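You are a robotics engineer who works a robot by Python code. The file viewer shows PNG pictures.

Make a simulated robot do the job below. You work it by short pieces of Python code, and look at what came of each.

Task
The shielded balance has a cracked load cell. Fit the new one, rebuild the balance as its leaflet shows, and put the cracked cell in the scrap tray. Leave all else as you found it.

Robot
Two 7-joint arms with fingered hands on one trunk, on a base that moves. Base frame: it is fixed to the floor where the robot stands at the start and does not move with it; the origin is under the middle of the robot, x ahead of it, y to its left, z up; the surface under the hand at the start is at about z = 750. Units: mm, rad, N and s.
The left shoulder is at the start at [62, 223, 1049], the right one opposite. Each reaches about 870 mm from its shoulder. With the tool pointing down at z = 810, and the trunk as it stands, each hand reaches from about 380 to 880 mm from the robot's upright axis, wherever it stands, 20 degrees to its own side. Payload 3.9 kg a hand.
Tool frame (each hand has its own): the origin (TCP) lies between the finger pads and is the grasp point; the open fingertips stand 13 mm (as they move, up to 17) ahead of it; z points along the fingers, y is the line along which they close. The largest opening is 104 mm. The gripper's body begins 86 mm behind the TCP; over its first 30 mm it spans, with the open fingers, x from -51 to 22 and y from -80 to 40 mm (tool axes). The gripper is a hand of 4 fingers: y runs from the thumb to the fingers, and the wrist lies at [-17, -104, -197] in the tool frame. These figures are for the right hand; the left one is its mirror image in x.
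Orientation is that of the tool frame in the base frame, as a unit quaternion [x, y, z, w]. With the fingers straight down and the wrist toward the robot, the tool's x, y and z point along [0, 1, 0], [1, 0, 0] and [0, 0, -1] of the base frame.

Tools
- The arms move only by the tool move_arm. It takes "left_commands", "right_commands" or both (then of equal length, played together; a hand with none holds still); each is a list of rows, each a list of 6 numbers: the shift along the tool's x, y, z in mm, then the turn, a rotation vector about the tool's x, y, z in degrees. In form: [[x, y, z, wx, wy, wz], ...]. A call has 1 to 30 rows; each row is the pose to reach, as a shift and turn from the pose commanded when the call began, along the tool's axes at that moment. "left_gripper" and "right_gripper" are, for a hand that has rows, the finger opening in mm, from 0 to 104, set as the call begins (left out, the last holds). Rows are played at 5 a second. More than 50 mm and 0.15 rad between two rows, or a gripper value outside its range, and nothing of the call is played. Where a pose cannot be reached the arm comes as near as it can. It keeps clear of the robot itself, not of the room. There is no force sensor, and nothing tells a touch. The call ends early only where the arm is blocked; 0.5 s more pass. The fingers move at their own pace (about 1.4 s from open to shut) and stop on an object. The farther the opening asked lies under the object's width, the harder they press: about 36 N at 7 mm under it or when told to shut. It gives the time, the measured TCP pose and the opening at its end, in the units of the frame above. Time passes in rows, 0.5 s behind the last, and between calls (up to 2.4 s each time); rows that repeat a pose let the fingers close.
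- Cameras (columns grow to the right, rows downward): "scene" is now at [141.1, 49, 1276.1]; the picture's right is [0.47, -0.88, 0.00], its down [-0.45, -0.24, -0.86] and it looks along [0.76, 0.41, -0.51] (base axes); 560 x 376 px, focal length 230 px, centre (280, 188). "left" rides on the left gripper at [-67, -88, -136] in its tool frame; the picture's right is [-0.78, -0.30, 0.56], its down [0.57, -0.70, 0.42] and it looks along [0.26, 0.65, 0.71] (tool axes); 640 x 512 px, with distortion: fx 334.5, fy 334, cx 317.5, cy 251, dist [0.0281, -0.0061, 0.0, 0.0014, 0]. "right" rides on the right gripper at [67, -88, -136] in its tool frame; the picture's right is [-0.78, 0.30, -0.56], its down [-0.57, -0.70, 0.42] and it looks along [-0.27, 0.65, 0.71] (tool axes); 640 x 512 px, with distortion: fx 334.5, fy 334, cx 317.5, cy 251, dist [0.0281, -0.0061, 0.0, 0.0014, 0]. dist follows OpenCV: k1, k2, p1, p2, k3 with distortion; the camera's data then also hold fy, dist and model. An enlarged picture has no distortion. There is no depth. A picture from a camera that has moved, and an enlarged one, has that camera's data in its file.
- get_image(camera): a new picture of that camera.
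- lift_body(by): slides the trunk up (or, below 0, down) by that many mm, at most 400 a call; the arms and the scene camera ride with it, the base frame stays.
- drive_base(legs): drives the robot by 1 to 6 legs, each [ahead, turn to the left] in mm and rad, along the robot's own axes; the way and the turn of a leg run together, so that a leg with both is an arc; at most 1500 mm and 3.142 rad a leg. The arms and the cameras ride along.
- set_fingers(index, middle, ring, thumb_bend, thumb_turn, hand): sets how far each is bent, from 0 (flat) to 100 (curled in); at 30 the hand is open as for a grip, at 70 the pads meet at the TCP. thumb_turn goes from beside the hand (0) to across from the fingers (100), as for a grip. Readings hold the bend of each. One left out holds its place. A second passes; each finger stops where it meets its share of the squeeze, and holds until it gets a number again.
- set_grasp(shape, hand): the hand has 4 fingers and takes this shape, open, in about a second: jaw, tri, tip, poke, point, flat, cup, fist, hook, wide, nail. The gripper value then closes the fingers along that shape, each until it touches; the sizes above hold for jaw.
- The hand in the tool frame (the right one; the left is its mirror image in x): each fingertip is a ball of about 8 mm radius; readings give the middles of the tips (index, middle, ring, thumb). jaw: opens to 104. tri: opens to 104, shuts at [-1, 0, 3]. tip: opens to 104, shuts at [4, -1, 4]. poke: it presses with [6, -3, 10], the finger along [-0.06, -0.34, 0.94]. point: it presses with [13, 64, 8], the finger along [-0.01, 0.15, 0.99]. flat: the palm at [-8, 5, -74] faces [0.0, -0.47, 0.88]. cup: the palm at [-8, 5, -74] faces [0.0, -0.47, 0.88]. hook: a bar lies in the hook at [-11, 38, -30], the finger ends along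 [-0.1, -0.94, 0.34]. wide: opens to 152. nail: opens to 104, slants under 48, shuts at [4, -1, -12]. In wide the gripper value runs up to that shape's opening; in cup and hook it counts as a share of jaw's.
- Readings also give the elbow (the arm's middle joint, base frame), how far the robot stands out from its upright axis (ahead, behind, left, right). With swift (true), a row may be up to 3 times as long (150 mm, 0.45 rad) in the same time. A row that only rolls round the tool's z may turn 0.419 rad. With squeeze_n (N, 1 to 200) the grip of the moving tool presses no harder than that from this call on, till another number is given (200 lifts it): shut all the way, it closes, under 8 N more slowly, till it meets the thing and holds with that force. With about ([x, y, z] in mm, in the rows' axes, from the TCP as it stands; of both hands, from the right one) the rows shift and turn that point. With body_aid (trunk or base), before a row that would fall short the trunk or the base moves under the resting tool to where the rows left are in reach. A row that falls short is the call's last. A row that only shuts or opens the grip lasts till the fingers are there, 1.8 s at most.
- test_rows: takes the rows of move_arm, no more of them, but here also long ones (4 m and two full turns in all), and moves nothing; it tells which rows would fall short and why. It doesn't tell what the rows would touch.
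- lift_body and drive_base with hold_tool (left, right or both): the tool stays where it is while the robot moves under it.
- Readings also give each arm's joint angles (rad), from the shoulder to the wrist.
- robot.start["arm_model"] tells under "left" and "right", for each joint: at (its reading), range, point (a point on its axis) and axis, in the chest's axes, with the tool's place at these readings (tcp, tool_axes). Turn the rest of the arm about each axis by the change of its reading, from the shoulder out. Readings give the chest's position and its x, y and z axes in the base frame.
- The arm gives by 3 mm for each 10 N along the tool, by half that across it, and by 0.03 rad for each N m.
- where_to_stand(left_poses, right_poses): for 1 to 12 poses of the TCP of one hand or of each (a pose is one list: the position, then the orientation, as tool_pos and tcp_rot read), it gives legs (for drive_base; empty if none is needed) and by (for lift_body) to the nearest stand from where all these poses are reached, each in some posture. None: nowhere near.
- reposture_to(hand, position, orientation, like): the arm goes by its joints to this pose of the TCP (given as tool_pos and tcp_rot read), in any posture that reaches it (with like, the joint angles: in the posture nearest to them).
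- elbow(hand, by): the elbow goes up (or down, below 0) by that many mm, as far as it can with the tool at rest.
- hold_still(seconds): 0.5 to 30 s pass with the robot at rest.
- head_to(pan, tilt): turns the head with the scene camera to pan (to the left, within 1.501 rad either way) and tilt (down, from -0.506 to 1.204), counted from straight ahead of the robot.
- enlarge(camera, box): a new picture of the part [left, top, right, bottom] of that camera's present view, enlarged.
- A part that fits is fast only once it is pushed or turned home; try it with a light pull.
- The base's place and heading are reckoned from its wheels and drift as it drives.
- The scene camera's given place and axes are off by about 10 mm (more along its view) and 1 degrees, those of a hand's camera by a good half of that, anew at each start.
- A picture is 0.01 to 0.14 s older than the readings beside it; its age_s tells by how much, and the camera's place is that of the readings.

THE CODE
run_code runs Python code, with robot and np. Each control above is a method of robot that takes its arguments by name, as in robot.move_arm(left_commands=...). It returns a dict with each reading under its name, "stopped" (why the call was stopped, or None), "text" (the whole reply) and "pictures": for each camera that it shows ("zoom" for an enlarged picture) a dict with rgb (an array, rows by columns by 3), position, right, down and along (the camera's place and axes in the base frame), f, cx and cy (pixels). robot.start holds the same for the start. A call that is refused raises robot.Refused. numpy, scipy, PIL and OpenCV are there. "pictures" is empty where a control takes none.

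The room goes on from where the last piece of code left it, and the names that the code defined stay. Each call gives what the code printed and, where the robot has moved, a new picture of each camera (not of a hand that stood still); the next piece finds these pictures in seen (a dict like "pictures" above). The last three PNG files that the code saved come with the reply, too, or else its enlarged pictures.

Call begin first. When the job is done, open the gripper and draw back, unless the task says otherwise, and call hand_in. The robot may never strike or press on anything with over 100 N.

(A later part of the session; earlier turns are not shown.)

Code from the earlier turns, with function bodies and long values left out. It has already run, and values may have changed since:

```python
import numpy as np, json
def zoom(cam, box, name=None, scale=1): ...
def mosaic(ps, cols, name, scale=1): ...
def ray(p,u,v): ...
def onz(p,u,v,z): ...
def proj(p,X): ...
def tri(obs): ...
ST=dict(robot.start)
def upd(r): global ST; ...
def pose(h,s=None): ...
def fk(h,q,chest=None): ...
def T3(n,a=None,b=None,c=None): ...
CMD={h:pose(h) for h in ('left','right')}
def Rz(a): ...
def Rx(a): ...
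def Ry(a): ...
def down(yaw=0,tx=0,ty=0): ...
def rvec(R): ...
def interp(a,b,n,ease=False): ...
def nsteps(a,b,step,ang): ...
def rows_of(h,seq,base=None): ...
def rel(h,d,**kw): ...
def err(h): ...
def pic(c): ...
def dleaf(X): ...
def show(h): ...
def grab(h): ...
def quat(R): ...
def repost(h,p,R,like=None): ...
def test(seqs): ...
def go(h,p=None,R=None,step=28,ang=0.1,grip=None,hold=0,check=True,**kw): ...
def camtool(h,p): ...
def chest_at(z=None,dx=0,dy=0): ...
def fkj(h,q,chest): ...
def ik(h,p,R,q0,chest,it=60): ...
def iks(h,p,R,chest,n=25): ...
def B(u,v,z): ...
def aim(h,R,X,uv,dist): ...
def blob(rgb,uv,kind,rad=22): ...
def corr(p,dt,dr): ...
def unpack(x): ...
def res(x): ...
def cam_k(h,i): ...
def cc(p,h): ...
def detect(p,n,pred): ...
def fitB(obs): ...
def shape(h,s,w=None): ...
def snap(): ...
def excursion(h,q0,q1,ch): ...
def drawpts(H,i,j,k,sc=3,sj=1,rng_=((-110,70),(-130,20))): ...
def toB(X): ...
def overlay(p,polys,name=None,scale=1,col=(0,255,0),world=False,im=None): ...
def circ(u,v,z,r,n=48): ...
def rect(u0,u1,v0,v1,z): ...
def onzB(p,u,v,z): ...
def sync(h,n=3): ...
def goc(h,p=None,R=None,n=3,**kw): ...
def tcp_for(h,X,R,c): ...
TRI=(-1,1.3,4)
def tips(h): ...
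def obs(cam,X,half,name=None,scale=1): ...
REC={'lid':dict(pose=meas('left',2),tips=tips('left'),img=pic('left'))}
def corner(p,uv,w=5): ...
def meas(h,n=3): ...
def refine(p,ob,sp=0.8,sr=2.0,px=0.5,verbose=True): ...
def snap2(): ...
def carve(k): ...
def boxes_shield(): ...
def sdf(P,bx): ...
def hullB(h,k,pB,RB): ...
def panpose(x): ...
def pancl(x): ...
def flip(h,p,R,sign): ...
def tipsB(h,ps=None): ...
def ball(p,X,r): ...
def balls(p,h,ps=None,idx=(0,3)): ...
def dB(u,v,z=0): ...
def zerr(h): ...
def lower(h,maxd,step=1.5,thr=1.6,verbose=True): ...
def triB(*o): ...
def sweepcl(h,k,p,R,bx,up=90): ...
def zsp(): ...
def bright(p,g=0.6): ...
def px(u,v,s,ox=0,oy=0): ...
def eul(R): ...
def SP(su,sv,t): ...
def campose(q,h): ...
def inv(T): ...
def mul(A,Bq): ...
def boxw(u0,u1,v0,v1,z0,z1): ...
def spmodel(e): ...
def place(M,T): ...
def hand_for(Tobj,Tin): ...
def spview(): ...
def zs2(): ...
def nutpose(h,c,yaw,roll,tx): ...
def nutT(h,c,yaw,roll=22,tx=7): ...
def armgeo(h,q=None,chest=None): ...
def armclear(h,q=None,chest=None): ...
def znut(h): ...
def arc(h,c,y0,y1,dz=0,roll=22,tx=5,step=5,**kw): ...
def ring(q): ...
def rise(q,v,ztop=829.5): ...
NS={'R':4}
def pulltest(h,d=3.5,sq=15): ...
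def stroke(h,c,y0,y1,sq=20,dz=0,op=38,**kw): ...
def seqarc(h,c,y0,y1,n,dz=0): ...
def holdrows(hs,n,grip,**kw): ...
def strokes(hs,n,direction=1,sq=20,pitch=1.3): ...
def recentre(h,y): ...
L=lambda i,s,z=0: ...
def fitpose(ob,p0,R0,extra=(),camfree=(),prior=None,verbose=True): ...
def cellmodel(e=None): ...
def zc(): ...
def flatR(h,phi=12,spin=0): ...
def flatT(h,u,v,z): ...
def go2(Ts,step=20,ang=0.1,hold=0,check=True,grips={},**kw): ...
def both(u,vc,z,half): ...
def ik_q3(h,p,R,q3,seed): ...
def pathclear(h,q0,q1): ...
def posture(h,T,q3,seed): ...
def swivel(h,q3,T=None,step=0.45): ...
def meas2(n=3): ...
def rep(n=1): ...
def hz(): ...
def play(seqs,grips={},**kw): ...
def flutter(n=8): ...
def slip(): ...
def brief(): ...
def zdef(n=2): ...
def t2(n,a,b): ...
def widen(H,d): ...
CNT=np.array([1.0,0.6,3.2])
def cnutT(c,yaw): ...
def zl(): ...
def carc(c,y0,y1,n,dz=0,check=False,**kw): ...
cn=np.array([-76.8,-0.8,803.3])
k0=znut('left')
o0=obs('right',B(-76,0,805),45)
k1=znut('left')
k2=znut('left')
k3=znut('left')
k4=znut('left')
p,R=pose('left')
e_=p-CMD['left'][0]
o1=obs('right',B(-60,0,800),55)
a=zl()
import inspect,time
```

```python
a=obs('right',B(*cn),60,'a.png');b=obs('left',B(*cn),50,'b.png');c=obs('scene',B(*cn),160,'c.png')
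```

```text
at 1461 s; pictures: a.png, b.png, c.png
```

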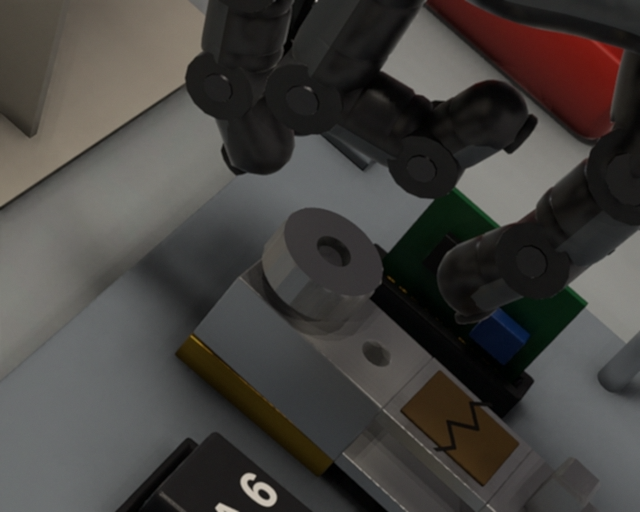

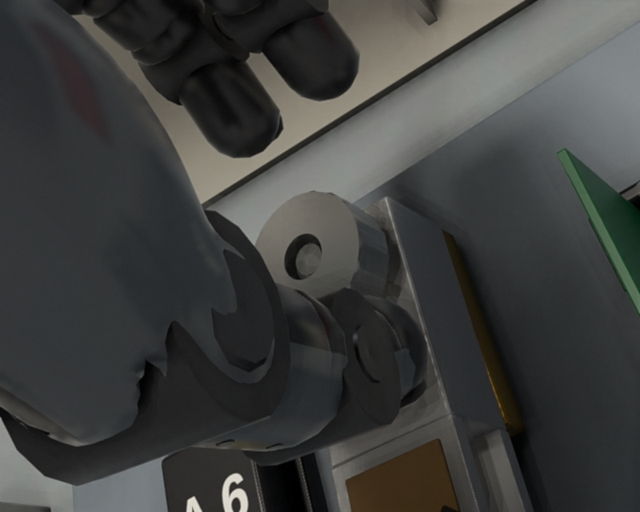

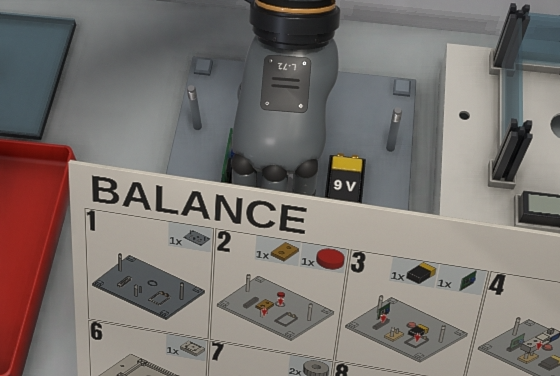

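```python
def nutmodel(c,top):
    return [circ(c[0],c[1],top,13),circ(c[0],c[1],top-9,13),circ(c[0],c[1],top,4),circ(c[0],c[1],top-14,10)]
goc('left',*cnutT([-76.8,-0.8,817],-120),grip=42)
print(tipsB('left',meas('left',2)).round(1),armclear('left'))
def view_cn(top=808.5,c=(-76.8,-0.8),name='a.png'):
    ims=[]
    for cam,half in (('right',40),('left',36)):
        p=obs(cam,B(c[0],c[1],top-3),half)
        im=overlay(bright(p),nutmodel(c,top),scale=1.4)
        im=overlay(p,balls(p,'left',idx=(0,1,3)),scale=1.4,col=(255,255,0),world=True,im=im)
        ims.append(im)
    mosaic(ims,2,name)
view_cn()
```

```text
[[-100.2  -20.   816.7]
 [ -82.   -30.5  817.4]
 [ -48.    -9.2  875. ]
 [ -62.9   25.9  818.9]] {'wrist': np.float64(124.0), 'fore': np.float64(104.0), 'upper': np.float64(194.0), 'hand': np.float64(123.0), 'cam': np.float64(78.0)}
at 1466 s; pictures: scene, left, a.png
```

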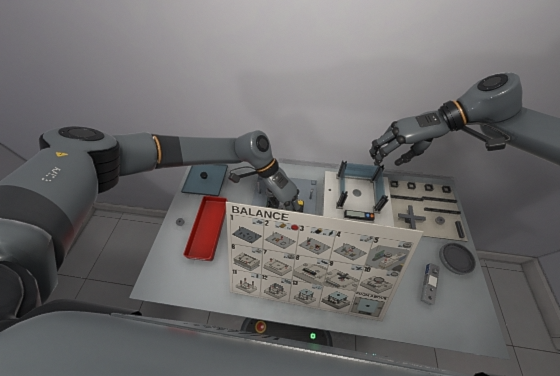

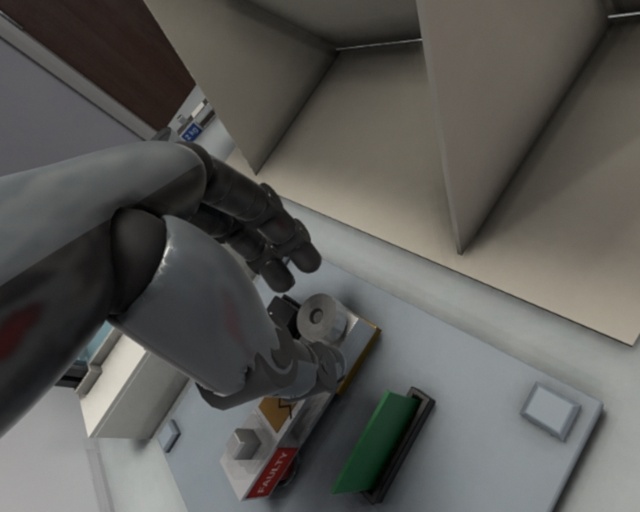

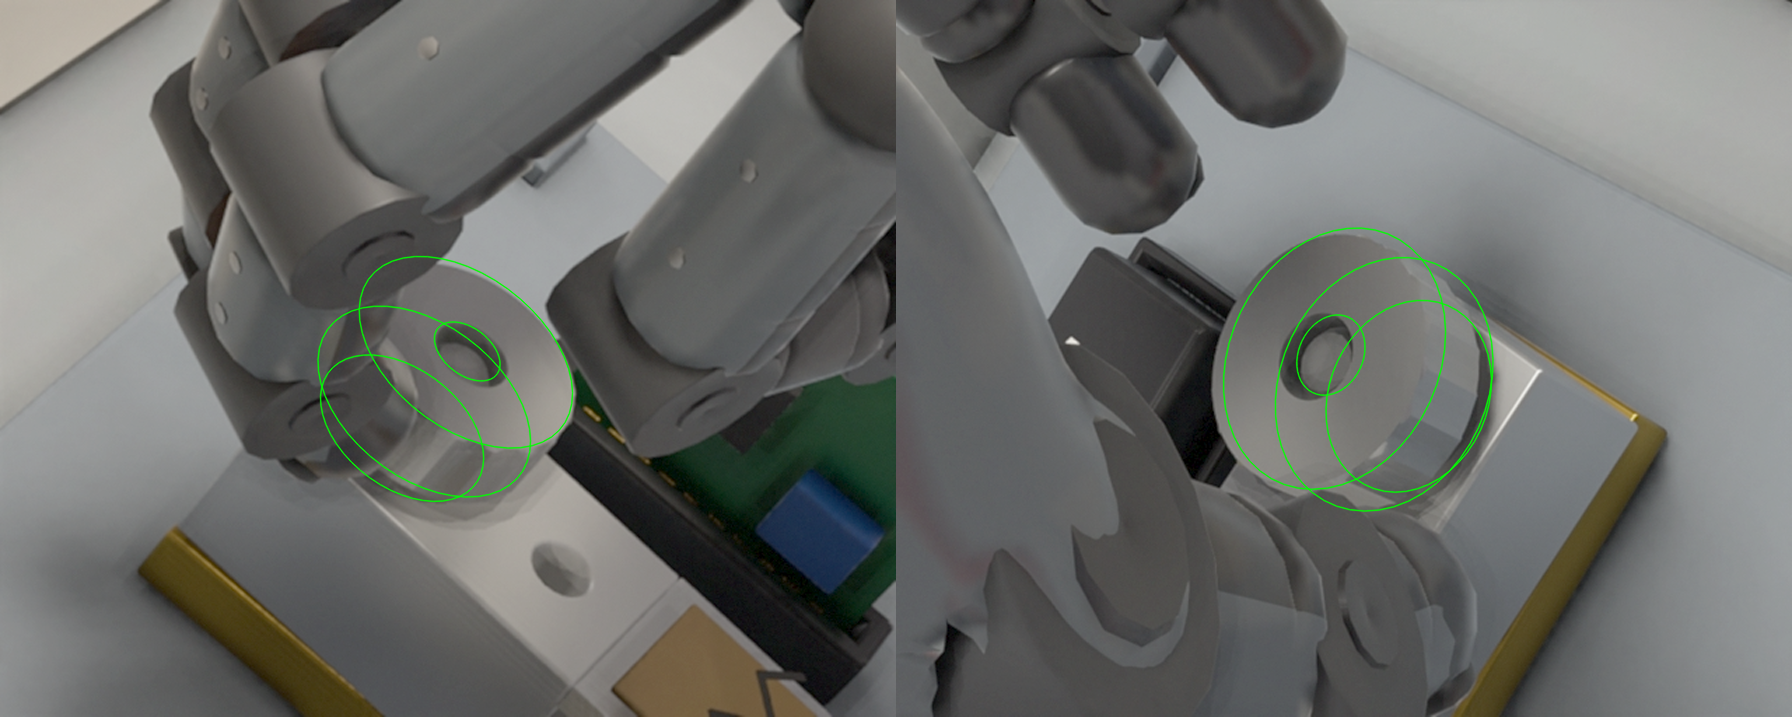

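```python
cn=np.array([-76.6,-1.2,805.8])
goc('left',*cnutT([cn[0],cn[1],817],-150),grip=42)
go('left',*cnutT(cn+[0,0,1.5],-150),step=3,check=False);sync('left');go('left',*cnutT(cn+[0,0,1.5],-150),check=False,hold=1)
print('open',tipsB('left',meas('left',2)).round(1),zerr('left'))
go('left',grip=5,hold=6,squeeze_n=8,check=False)
print('shut',ST['left_width'],tipsB('left',meas('left',2)).round(1),zerr('left'),np.array(tips('left')).round(1))
view_cn(c=cn)
```

```text
open [[-105.9   -6.1  806. ]
 [ -95.5  -24.3  806.6]
 [ -55.2  -22.9  864.1]
 [ -50.6   14.8  807.9]] (array([ 0.35, -0.43, -0.45]), array([-0.  , -0.73,  0.39]))
shut 17.7 [[-95.8  -1.5 805.6]
 [-84.6 -17.3 805.5]
 [-56.8 -23.9 873.7]
 [-59.6   8.7 807.8]] (array([ 0.55, -0.43, -0.6 ]), array([-0.08, -0.62,  0.65])) [[ -9.   17.4   4.4]
 [ 10.3  15.5   4.6]
 [ 30.   -5.2 -63.6]
 [  0.2 -19.1   2.2]]
at 1475 s; pictures: scene, left, a.png
```

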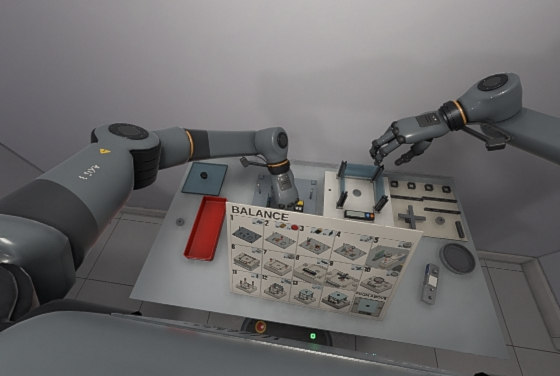

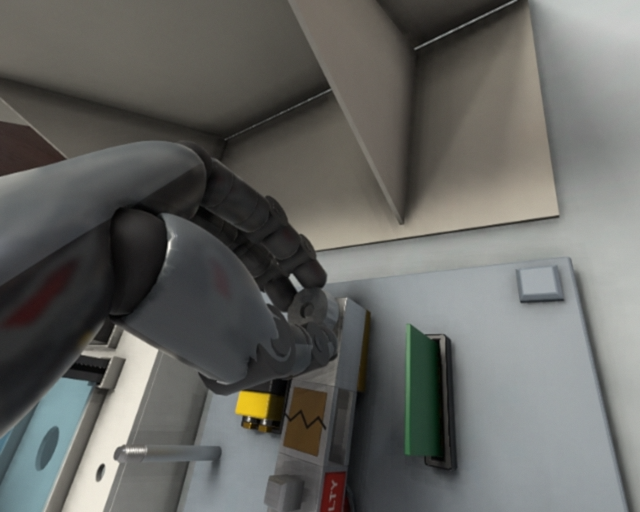

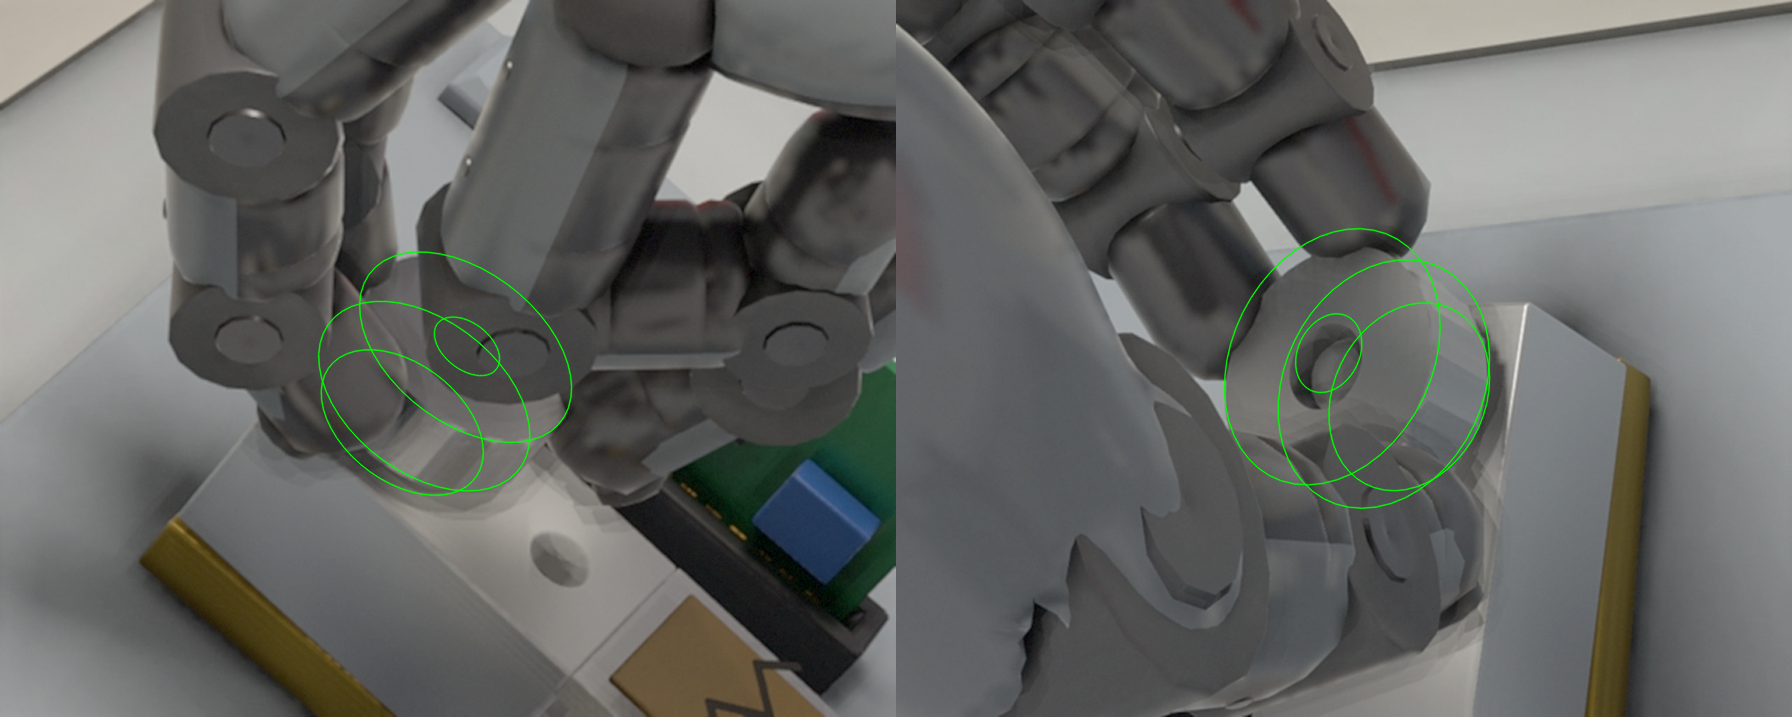

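```python
def ccentre(h='left',ps=None):
    T=tipsB(h,ps)[[0,1,3]];A=2*(T[1:,:2]-T[0,:2]);b=(T[1:,:2]**2).sum(1)-(T[0,:2]**2).sum()
    c=np.linalg.solve(A,b);return c.round(1),round(np.linalg.norm(T[0,:2]-c),1),T[:,2].round(1)
go('left',grip=34,hold=4,check=False)
go('left',*cnutT(cn,-150),check=False,hold=1)
go('left',grip=5,hold=5,squeeze_n=20,check=False)
print('shut',ST['left_width'],ccentre(ps=meas('left',2)),zerr('left'),np.array(tips('left')).round(1).tolist())
ims=[]
for k in range(6):
    carc(cn,-150+10*k,-140+10*k,3)
    print(k,ST['left_width'],ccentre(),err('left'),np.array(tips('left')).round(1).tolist())
    ims.append(bright(obs('left',B(cn[0],cn[1],805),26)))
    if not 14<ST['left_width']<22: break
mosaic(ims,3,'a.png')
```

```text
shut 13.8 (array([-75.1,  -1.1]), np.float64(18.4), array([805.2, 806. , 806.9])) (array([0.4 , 1.12, 0.15]), array([-0.6 ,  0.92, -0.  ])) [[-8.9, 14.6, 4.1], [11.9, 15.8, 3.4], [29.9, -4.8, -64.3], [0.2, -18.3, 2.4]]
0 13.5 (array([-75.5,  -0.7]), np.float64(18.3), array([804. , 805.7, 807. ])) (array([-0.79,  1.35,  0.3 ]), array([ 0.51,  0.04, -0.15])) [[-7.7, 14.9, 5.3], [11.9, 15.8, 3.4], [30.2, -4.1, -65.5], [0.2, -18.3, 2.4]]
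at 1482 s; pictures: scene, left, a.png
```

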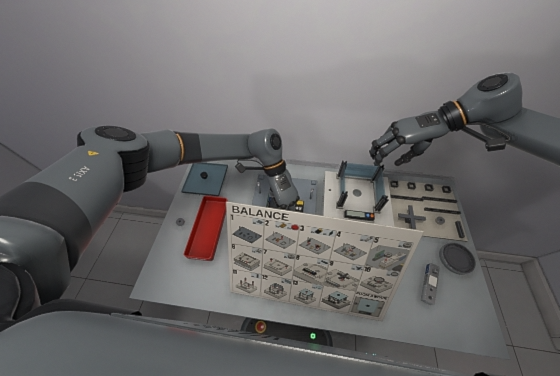

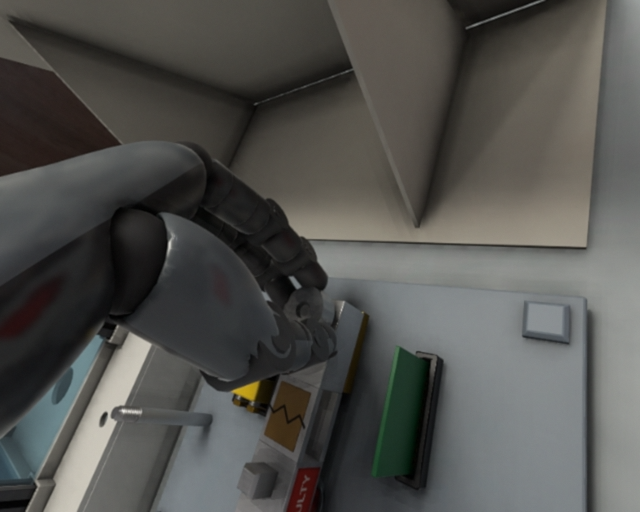

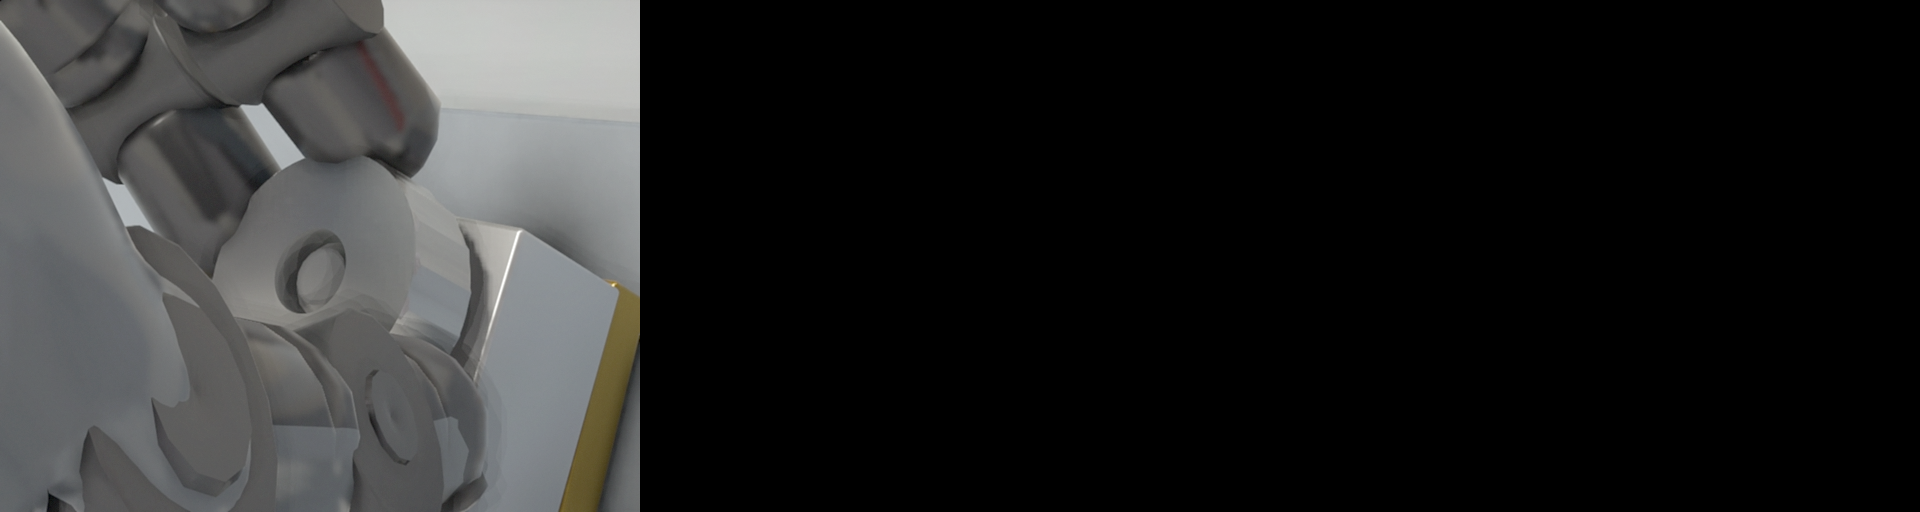

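```python
for k in range(1,6):
    carc(cn,-150+10*k,-140+10*k,3)
    print(k,ST['left_width'],ccentre(),err('left'),np.array(tips('left')).round(1).tolist())
    ims.append(bright(obs('left',B(cn[0],cn[1],805),26)))
    if not 10<ST['left_width']<22: break
mosaic(ims,3,'a.png')
```

```text
1 13.4 (array([-77.4,   0.8]), np.float64(18.4), array([805. , 804.2, 805.5])) (array([-1.4 ,  1.43, -0.3 ]), array([ 0.33, -0.1 , -0.18])) [[-8.0, 16.0, 3.6], [11.7, 15.0, 4.4], [30.2, -4.1, -65.5], [1.9, -18.4, 3.3]]
2 13.6 (array([-77.3,   0.4]), np.float64(18.3), array([804.9, 804. , 805.4])) (array([-1.13,  1.03, -0.5 ]), array([ 0.38,  0.15, -0.36])) [[-8.0, 16.0, 3.6], [11.7, 15.0, 4.4], [30.2, -4.1, -65.5], [-0.5, -18.2, 3.2]]
3 13.6 (array([-76.7,   0. ]), np.float64(18.3), array([804.3, 803.5, 804.9])) (array([-0.47,  0.66, -1.  ]), array([ 0.44, -0.17, -0.24])) [[-8.0, 16.0, 3.6], [11.7, 15.0, 4.4], [30.2, -4.1, -65.5], [-0.5, -18.2, 3.2]]
4 13.6 (array([-76.7,  -0. ]), np.float64(18.3), array([804.3, 803.5, 804.7])) (array([-0.35,  0.62, -1.1 ]), array([ 0.01,  0.23, -0.48])) [[-8.0, 16.0, 3.6], [11.7, 15.0, 4.4], [30.2, -4.1, -65.5], [-0.5, -18.2, 3.2]]
5 13.5 (array([-76.8,  -0. ]), np.float64(18.3), array([804.3, 803.5, 804.7])) (array([-0.35,  0.59, -1.1 ]), array([ 0.  ,  0.  , -0.28])) [[-8.0, 16.0, 3.6], [11.7, 15.0, 4.4], [30.2, -4.1, -65.5], [-0.5, -18.2, 3.2]]
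at 1487 s; pictures: scene, left, a.png
```

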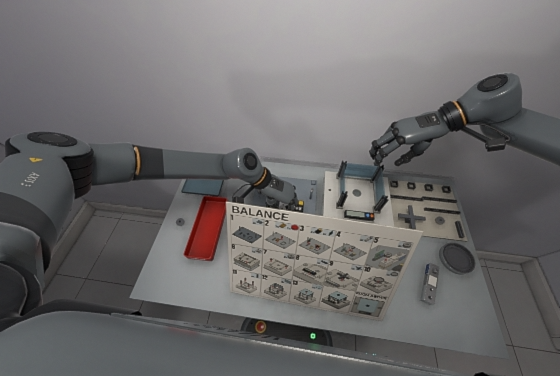

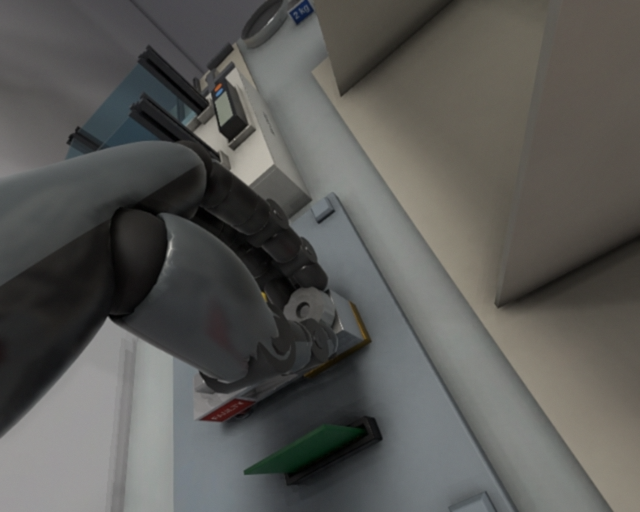

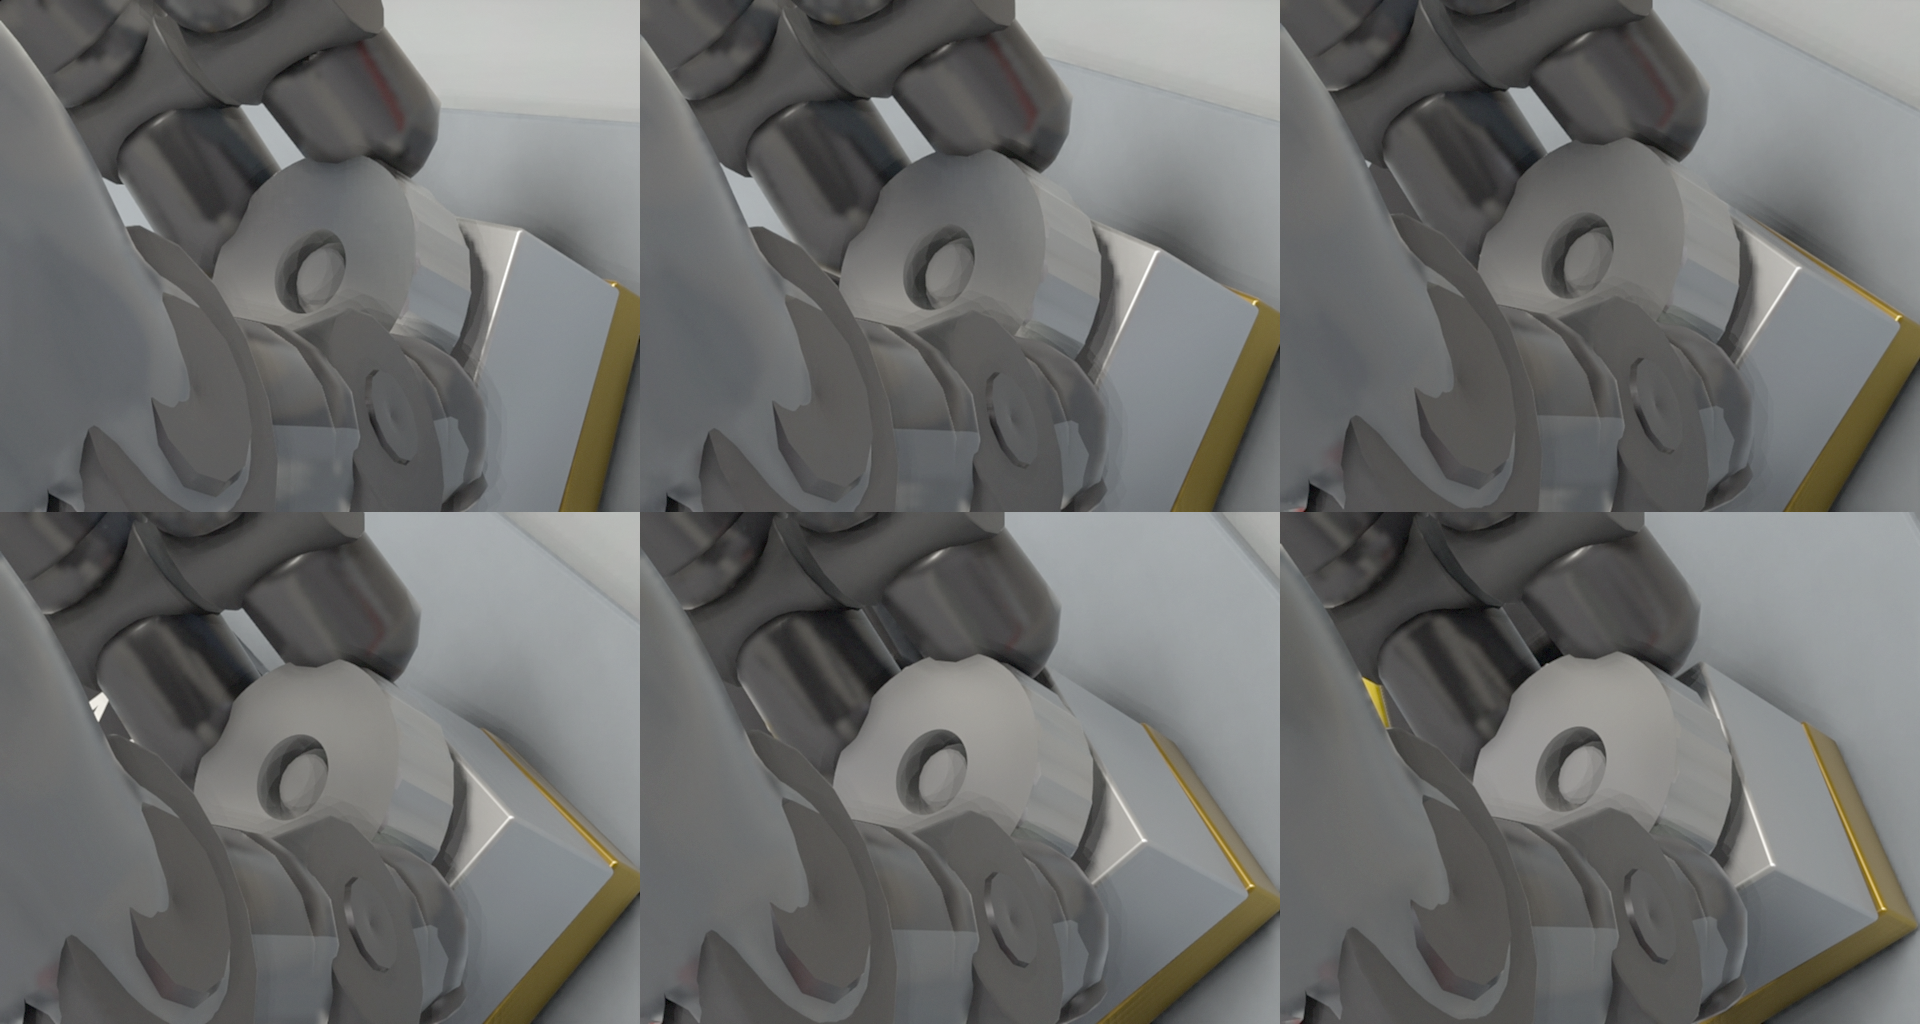

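```python
cn=np.array([-76.7,-0.4,806.0]);CT={'deg':60}
def cstroke(y0,y1,sq=20,pitch=1.3,lift=1.5,opn=36,rec=True):
    # starts gripping or open anywhere near; ends gripping at y1
    go('left',grip=opn,hold=3,check=False)
    ycur=CT.get('y',-90)
    n=max(1,int(np.ceil(abs(ycur-y0)/20)))
    play({'left':[cnutT(cn+[0,0,lift*min(1,i)],ycur+(y0-ycur)*i/n) for i in range(1,n+1)]+[cnutT(cn+[0,0,lift],y0)]})
    if rec: sync('left',2)
    go('left',*cnutT(cn,y0),check=False,hold=1)
    e=err('left')[0];assert np.linalg.norm(e)<3.5,e
    go('left',grip=5,hold=4,squeeze_n=sq,check=False)
    c0=ccentre();w0=ST['left_width'];assert 10<w0<21,w0
    dz=pitch*(y1-y0)/360
    carc(cn,y0,y1,max(2,int(np.ceil(abs(y1-y0)/7.5))),dz);cn[2]+=dz;CT['y']=y1;CT['deg']+=y1-y0
    c1=ccentre();w1=ST['left_width']
    print(CT['deg'],'w',w0,w1,'c',c0[0],c0[2],c1[0],c1[2],'err',err('left')[0].round(1),err('left')[1].round(1))
    assert 10<w1<21,w1
    assert min(armclear('left').values())>10,armclear('left')
CT['y']=-90
t0=time.time();ims=[bright(obs('left',B(cn[0],cn[1],805),26))]
for k in range(5):
    cstroke(-152,-90)
ims.append(bright(obs('left',B(cn[0],cn[1],805),26)));ims.append(bright(obs('right',B(cn[0],cn[1],805),40)))
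mosaic(ims,3,'a.png');print(time.time()-t0)
```

```text
122 w 15.5 15.1 c [-77.1  -0.7] [803.6 804.4 806. ] [-75.8  -1.1] [803.9 804.1 805.9] err [ 0.1 -1.6 -1.7] [-0.5  0.2  0.2]
184 w 13.9 13.5 c [-74.9  -0.7] [804.9 804.6 806.5] [-76.9   0.7] [804.9 804.5 806.4] err [-1.7  0.5 -0.5] [-0.1  0.3 -0.3]
246 w 17.6 17.6 c [-75.5   0.2] [803.9 805.9 807.4] [-76.4  -1. ] [805.9 805.4 807. ] err [-0.6  0.  -1.6] [-0.1  0.1 -0.4]
308 w 19.1 16.8 c [-74.5   1.3] [805.2 804.7 807.1] [-78.7  -1. ] [805.5 806.1 808.3] err [-1.9 -0.5 -0.1] [0.2 0.  0.1]
370 w 18.3 16.1 c [-76.3  -0.5] [805.1 804.6 806.9] [-77.7   1.1] [807.1 806.8 809.7] err [-2.1  0.5  0.6] [-0.1  0.2  0.2]
69.90541124343872
at 1529 s; pictures: scene, a.png
```

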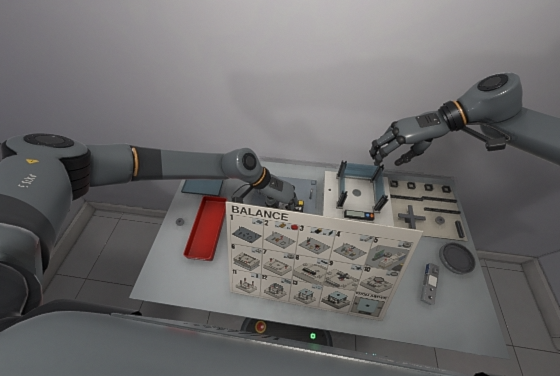

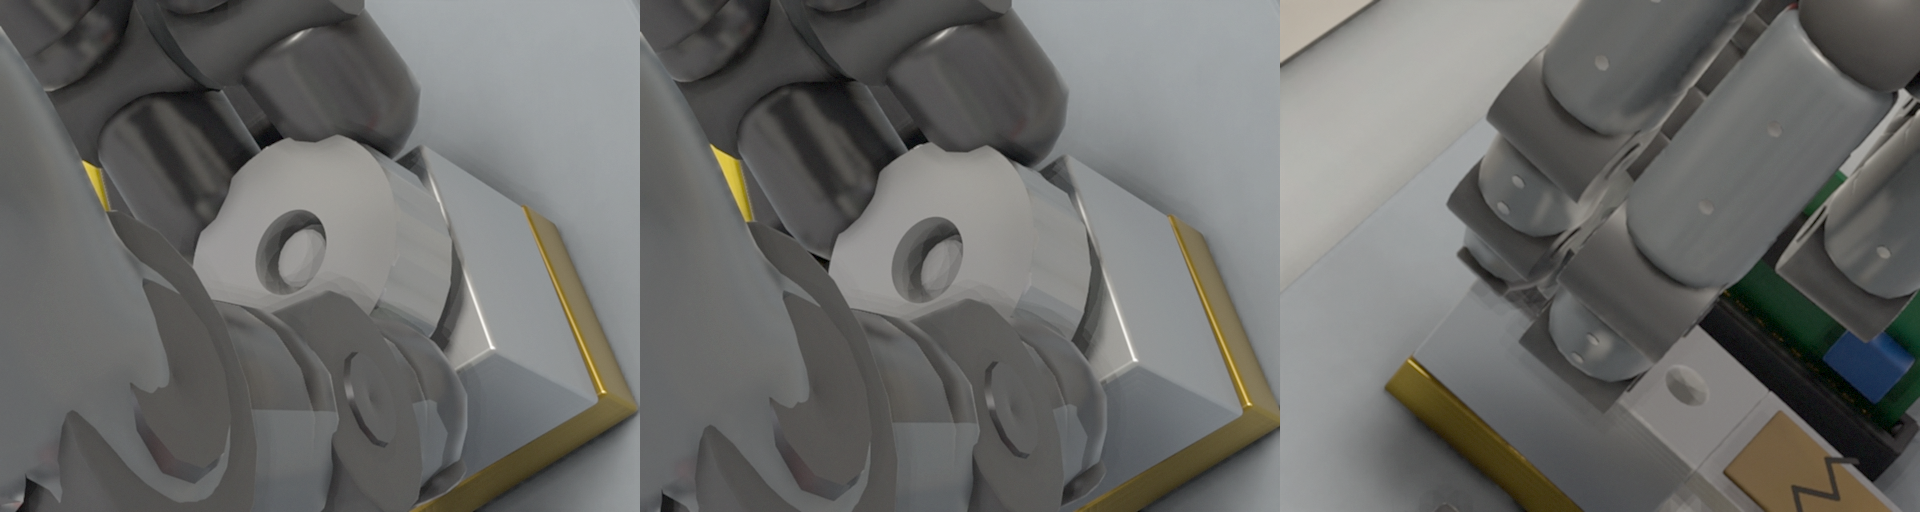

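```python
REC['cn_img60']=ims[0]
cn[2]-=0.4
ims=[]
for k in range(10):
    cstroke(-165,-90)
    if k in(4,9): ims.append(bright(obs('left',B(cn[0],cn[1],805),26)))
ims.append(bright(obs('right',B(cn[0],cn[1],805),40)))
mosaic(ims,3,'a.png');print(cn)
```

```text
445 w 18.3 18.2 c [-75.7   1. ] [807.4 806.8 808.1] [-75.4  -1.9] [807.2 806.8 807.7] err [-0.3 -1.1 -0.7] [ 0.  -0.1  0.1]
520 w 15.8 15.4 c [-76.7  -0.1] [805.6 806.  806.1] [-76.3   1. ] [806.7 807.  809.3] err [0.3 0.2 0.2] [-0.   0.2  0.1]
595 w 16.9 16.2 c [-75.8  -0.9] [805.9 806.6 808. ] [-76.6  -0.1] [806.5 807.3 808.7] err [0.  0.2 0.2] [ 0.1 -0.1 -0.3]
670 w 15.6 15.3 c [-77.4   0. ] [807.3 806.4 808.2] [-74.6   0.7] [805.5 806.5 808.6] err [-1.5  0.3 -0.6] [-0.1 -0.1 -0.2]
745 w 19.7 18.9 c [-76.7   0.1] [807.5 807.8 808.3] [-77.9  -0. ] [805.9 805.4 806.5] err [-0.9  0.3 -1.9] [ 0.1  0.2 -0. ]
820 w 16.6 16.3 c [-76.8  -1.8] [806.3 806.1 809.3] [-77.3   0.8] [805.6 805.6 808.6] err [-2.7  0.2 -1.9] [ 0.4 -0.2  0.2]
895 w 19.4 17.7 c [-76.4  -1.1] [807.3 806.5 808.3] [-78.7   0.2] [808.7 808.7 809.4] err [-1.3 -0.1  0.3] [-0.1  0.2 -0.2]
970 w 15.0 15.0 c [-75.7  -1.2] [808.  807.5 809.3] [-77.5   0.1] [808.3 807.7 810.1] err [-3.  -0.6  0.6] [-0.1 -0.   0.4]
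1045 w 18.3 16.5 c [-76.5   1.7] [806.6 806.2 808.1] [-76.5  -0.2] [808.  805.9 807.8] err [ 0.2 -0.7 -1.8] [ 0.  -0.1 -0. ]
1120 w 18.1 18.0 c [-76.9  -0.2] [808.2 807.  809.8] [-77.7  -0.4] [808.2 807.5 809.8] err [-0.5  0.6 -0.9] [-0.2 -0.2 -0.2]
[-76.7   -0.4  809.43]
at 1616 s; pictures: scene, a.png
```

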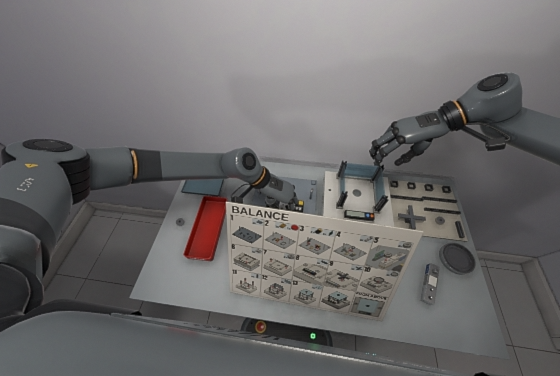

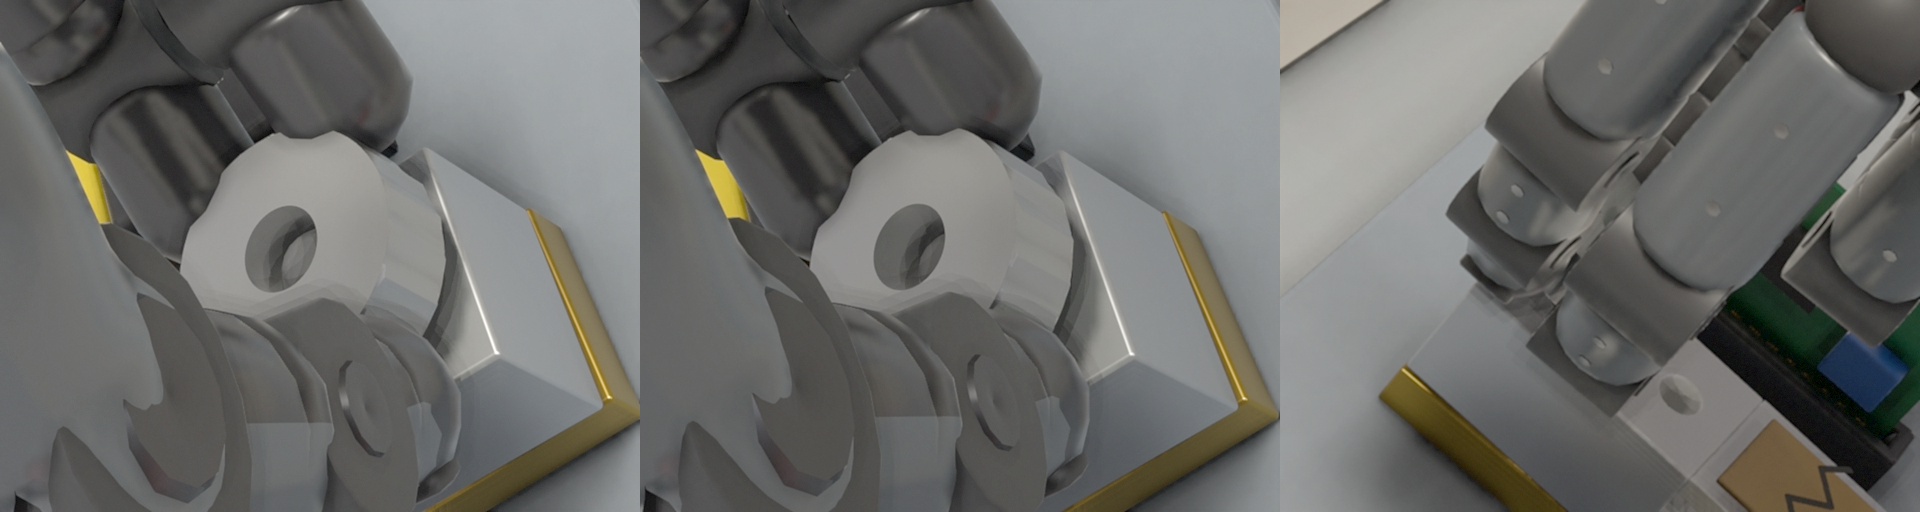

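```python
def cpull(d=3.5):
    a=bright(obs('left',B(cn[0],cn[1],805),26));e0=zerr('left')
    rel('left',(0,0,d),step=1,check=False);b=bright(obs('left',B(cn[0],cn[1],805),26));e1=zerr('left')
    return a,b,round(((e1[0]+e1[1]-e0[0]-e0[1])/2)[2],1),ST['left_width']
for k in range(4):
    cstroke(-165,-90)
a,b,ze,w=cpull();print(ze,w)
mosaic([a,b],2,'a.png')
```

```text
1195 w 16.8 17.1 c [-75.9  -0.5] [808.7 807.5 808.7] [-76.1  -0.5] [809.1 807.9 809.4] err [-1.9 -1.1 -0.9] [-0.1 -0.  -0.2]
1270 w 20.4 20.1 c [-77.5   0.5] [808.5 809.4 810. ] [-77.2   0.7] [809.  809.9 810.5] err [-1.2  1.5 -0.4] [-0.   0.1  0.1]
1345 w 15.5 14.8 c [-74.7  -0.7] [807.7 807.5 809.7] [-75.7   0.2] [808.3 808.7 809.6] err [-2.5  0.1 -1. ] [-0.2 -0.  -0.2]
1420 w 17.2 16.8 c [-76.8  -0.1] [809.7 809.5 810.8] [-76.3   0.1] [808.4 808.4 809.1] err [-0.4 -0.2 -2. ] [-0.1 -0.2  0.1]
-2.1 16.5
at 1652 s; pictures: scene, a.png
```

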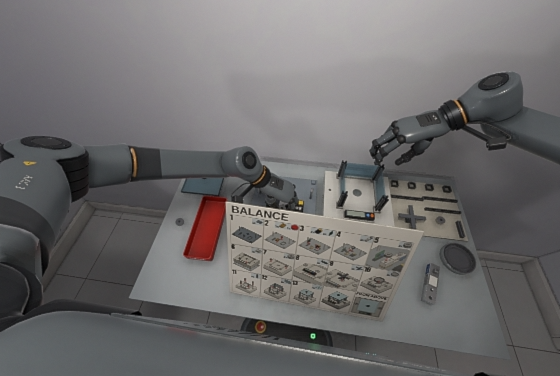

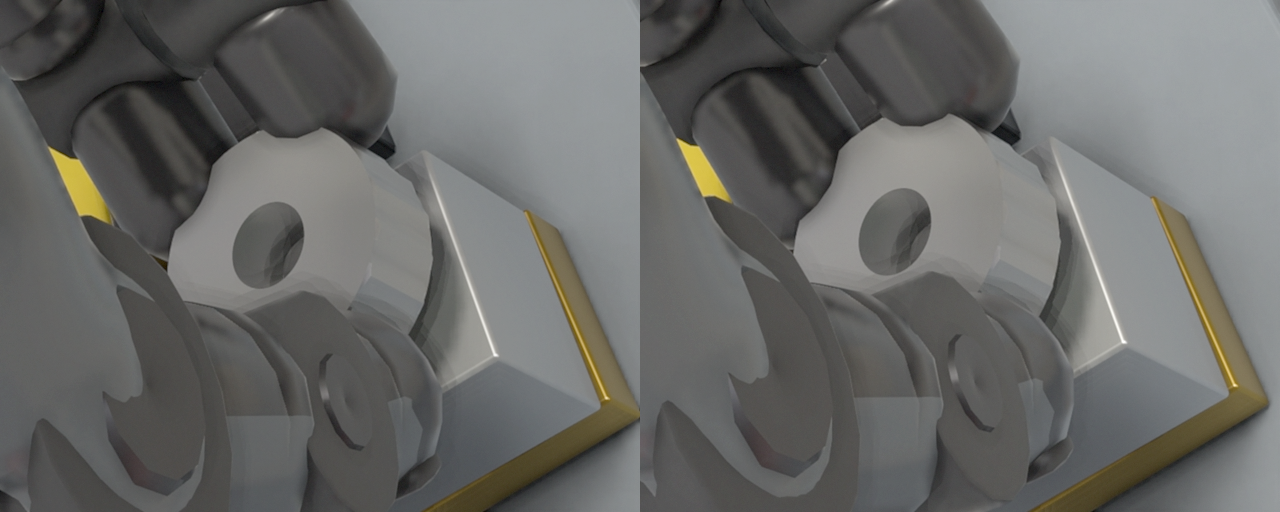

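```python
rel('left',(0,0,-3.5),step=2,check=False)
for k in range(2):
    cstroke(-165,-90)
a,b,ze,w=cpull();print(ze,w)
mosaic([a,b],2,'a.png')
```

```text
1495 w 17.4 18.0 c [-75.4  -0.4] [808.2 807.9 809.2] [-77.9   0.9] [809.9 809.8 810.9] err [-2.9  1.4 -0.8] [ 0.1 -0.2 -0.5]
1570 w 19.7 19.7 c [-75.3  -1. ] [810.4 810.1 811.6] [-76.2  -0.6] [810.  809.9 810.5] err [ 0.2  0.1 -1.2] [-0.1 -0.3  0.1]
0.8 19.7
at 1671 s; pictures: scene, left, a.png
```

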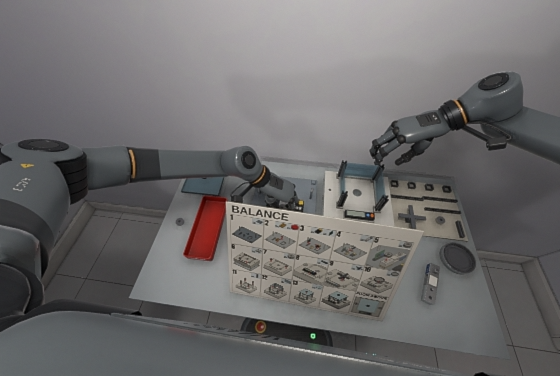

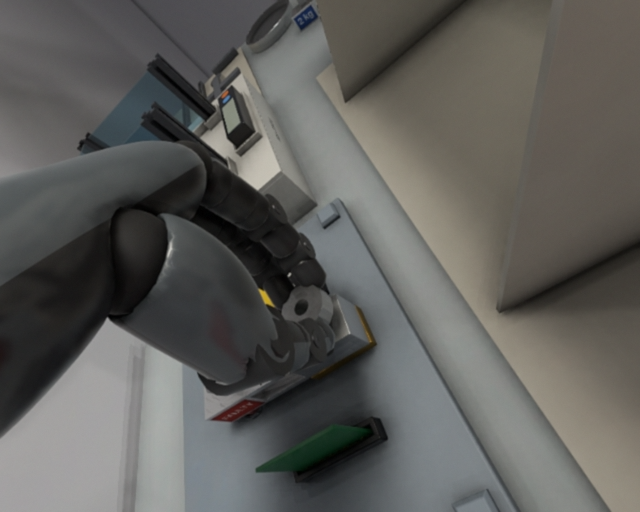

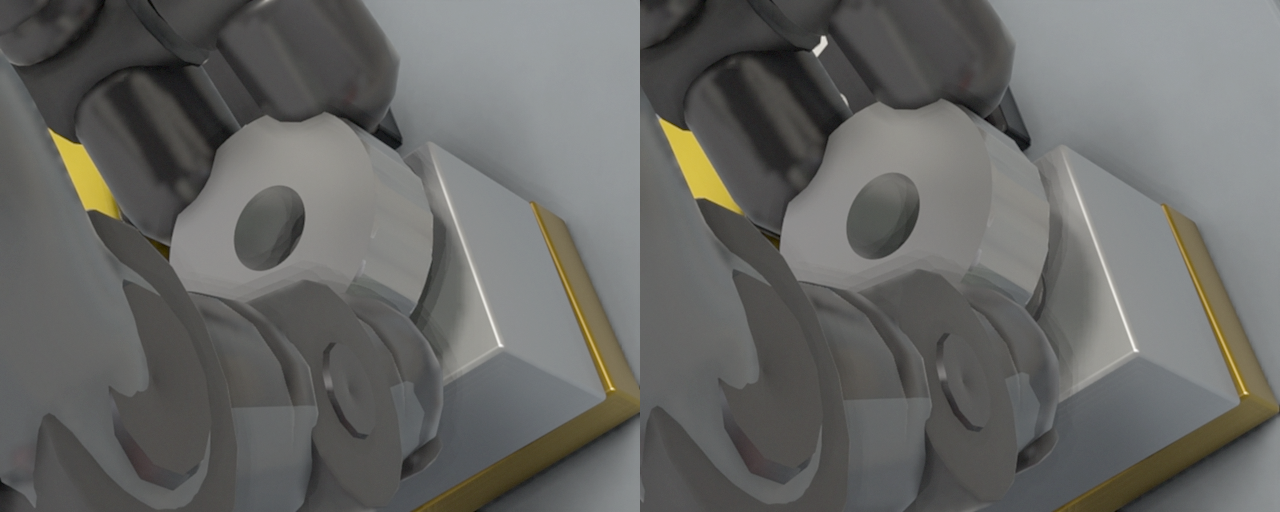

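```python
REC['cn']=dict(pose=meas('left',3),cmd=CMD['left'],cn=cn.copy(),tips=tips('left'),z=znut('left'))
print(ccentre(ps=REC['cn']['pose']))
rel('left',(0,0,12),step=2,check=False);print(err('left'),ST['left_width'])
rel('left',(0,0,40),step=8,check=False);print(err('left'),ST['left_width'])
a=obs('right',B(-76,0,825),60,'a.png');b=obs('left',B(-76,0,800),60,'b.png')
```

```text
(array([-76.8,  -0.5]), np.float64(18.0), array([813.8, 813.8, 814.8]))
(array([-1.96, -0.09,  0.05]), array([-0.09, -0.35, -0.39])) 20.0
(array([-1.06,  0.81, -0.75]), array([-0.09, -0.35, -0.28])) 20.0
at 1675 s; pictures: scene, left, a.png, b.png
```

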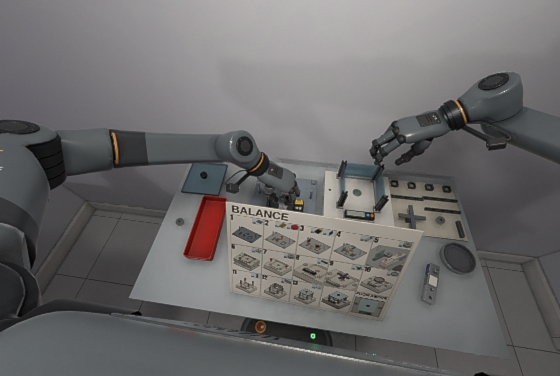

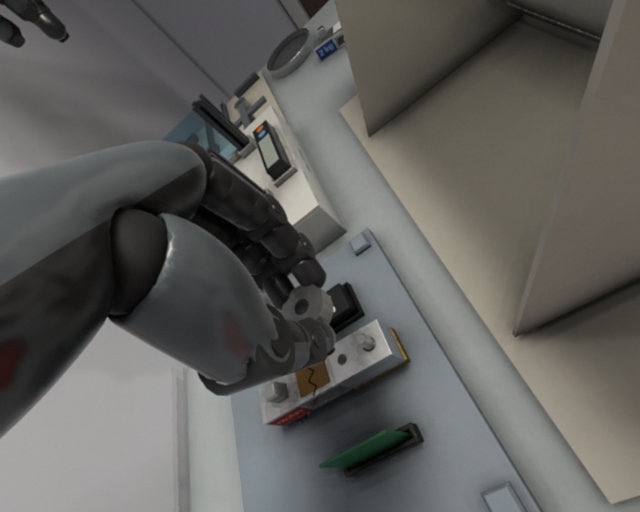

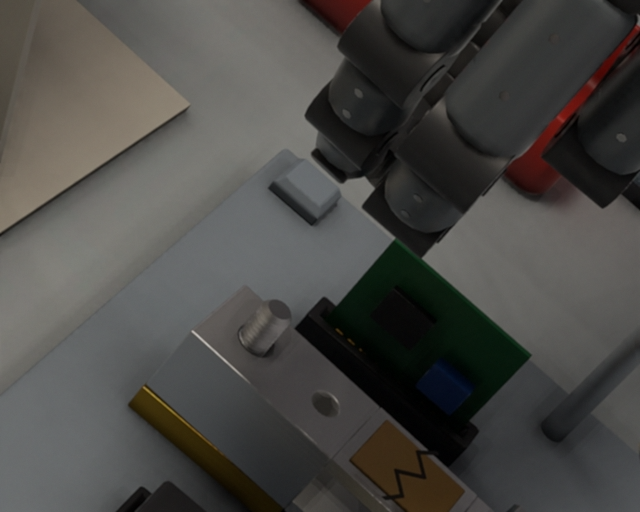

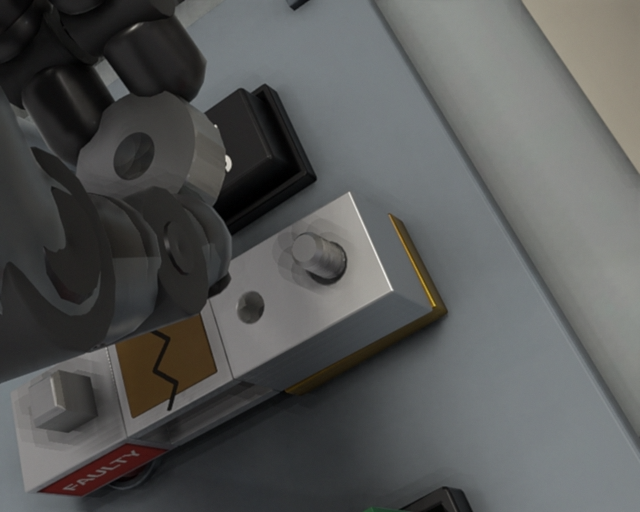

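```python
go('left',*cnutT([-76.7,-0.4,880],-100),step=15)
go('left',*cnutT([0,182,880],-120),step=20)
print(armclear('left'),ST['left_joint angles'],ST['left_width'])
goc('left',*cnutT([0,182,785],-120),step=15)
print(ccentre(ps=meas('left',2)),ST['left_width'],ST['chest position'])
a=obs('left',B(0,182,760),80,'a.png');b=obs('right',B(0,182,770),90,'b.png')
```

```text
{'wrist': np.float64(247.0), 'fore': np.float64(225.0), 'upper': np.float64(248.0), 'hand': np.float64(196.0), 'cam': np.float64(226.0)} [0.991, 0.96, -1.415, 0.967, -0.894, 1.356, 1.012] 20.0
(array([ -1.4, 181. ]), np.float64(17.7), array([783.7, 783.5, 784.6])) 19.9 [173.3, 377.3, 1281.7]
at 1682 s; pictures: scene, left, a.png, b.png
```

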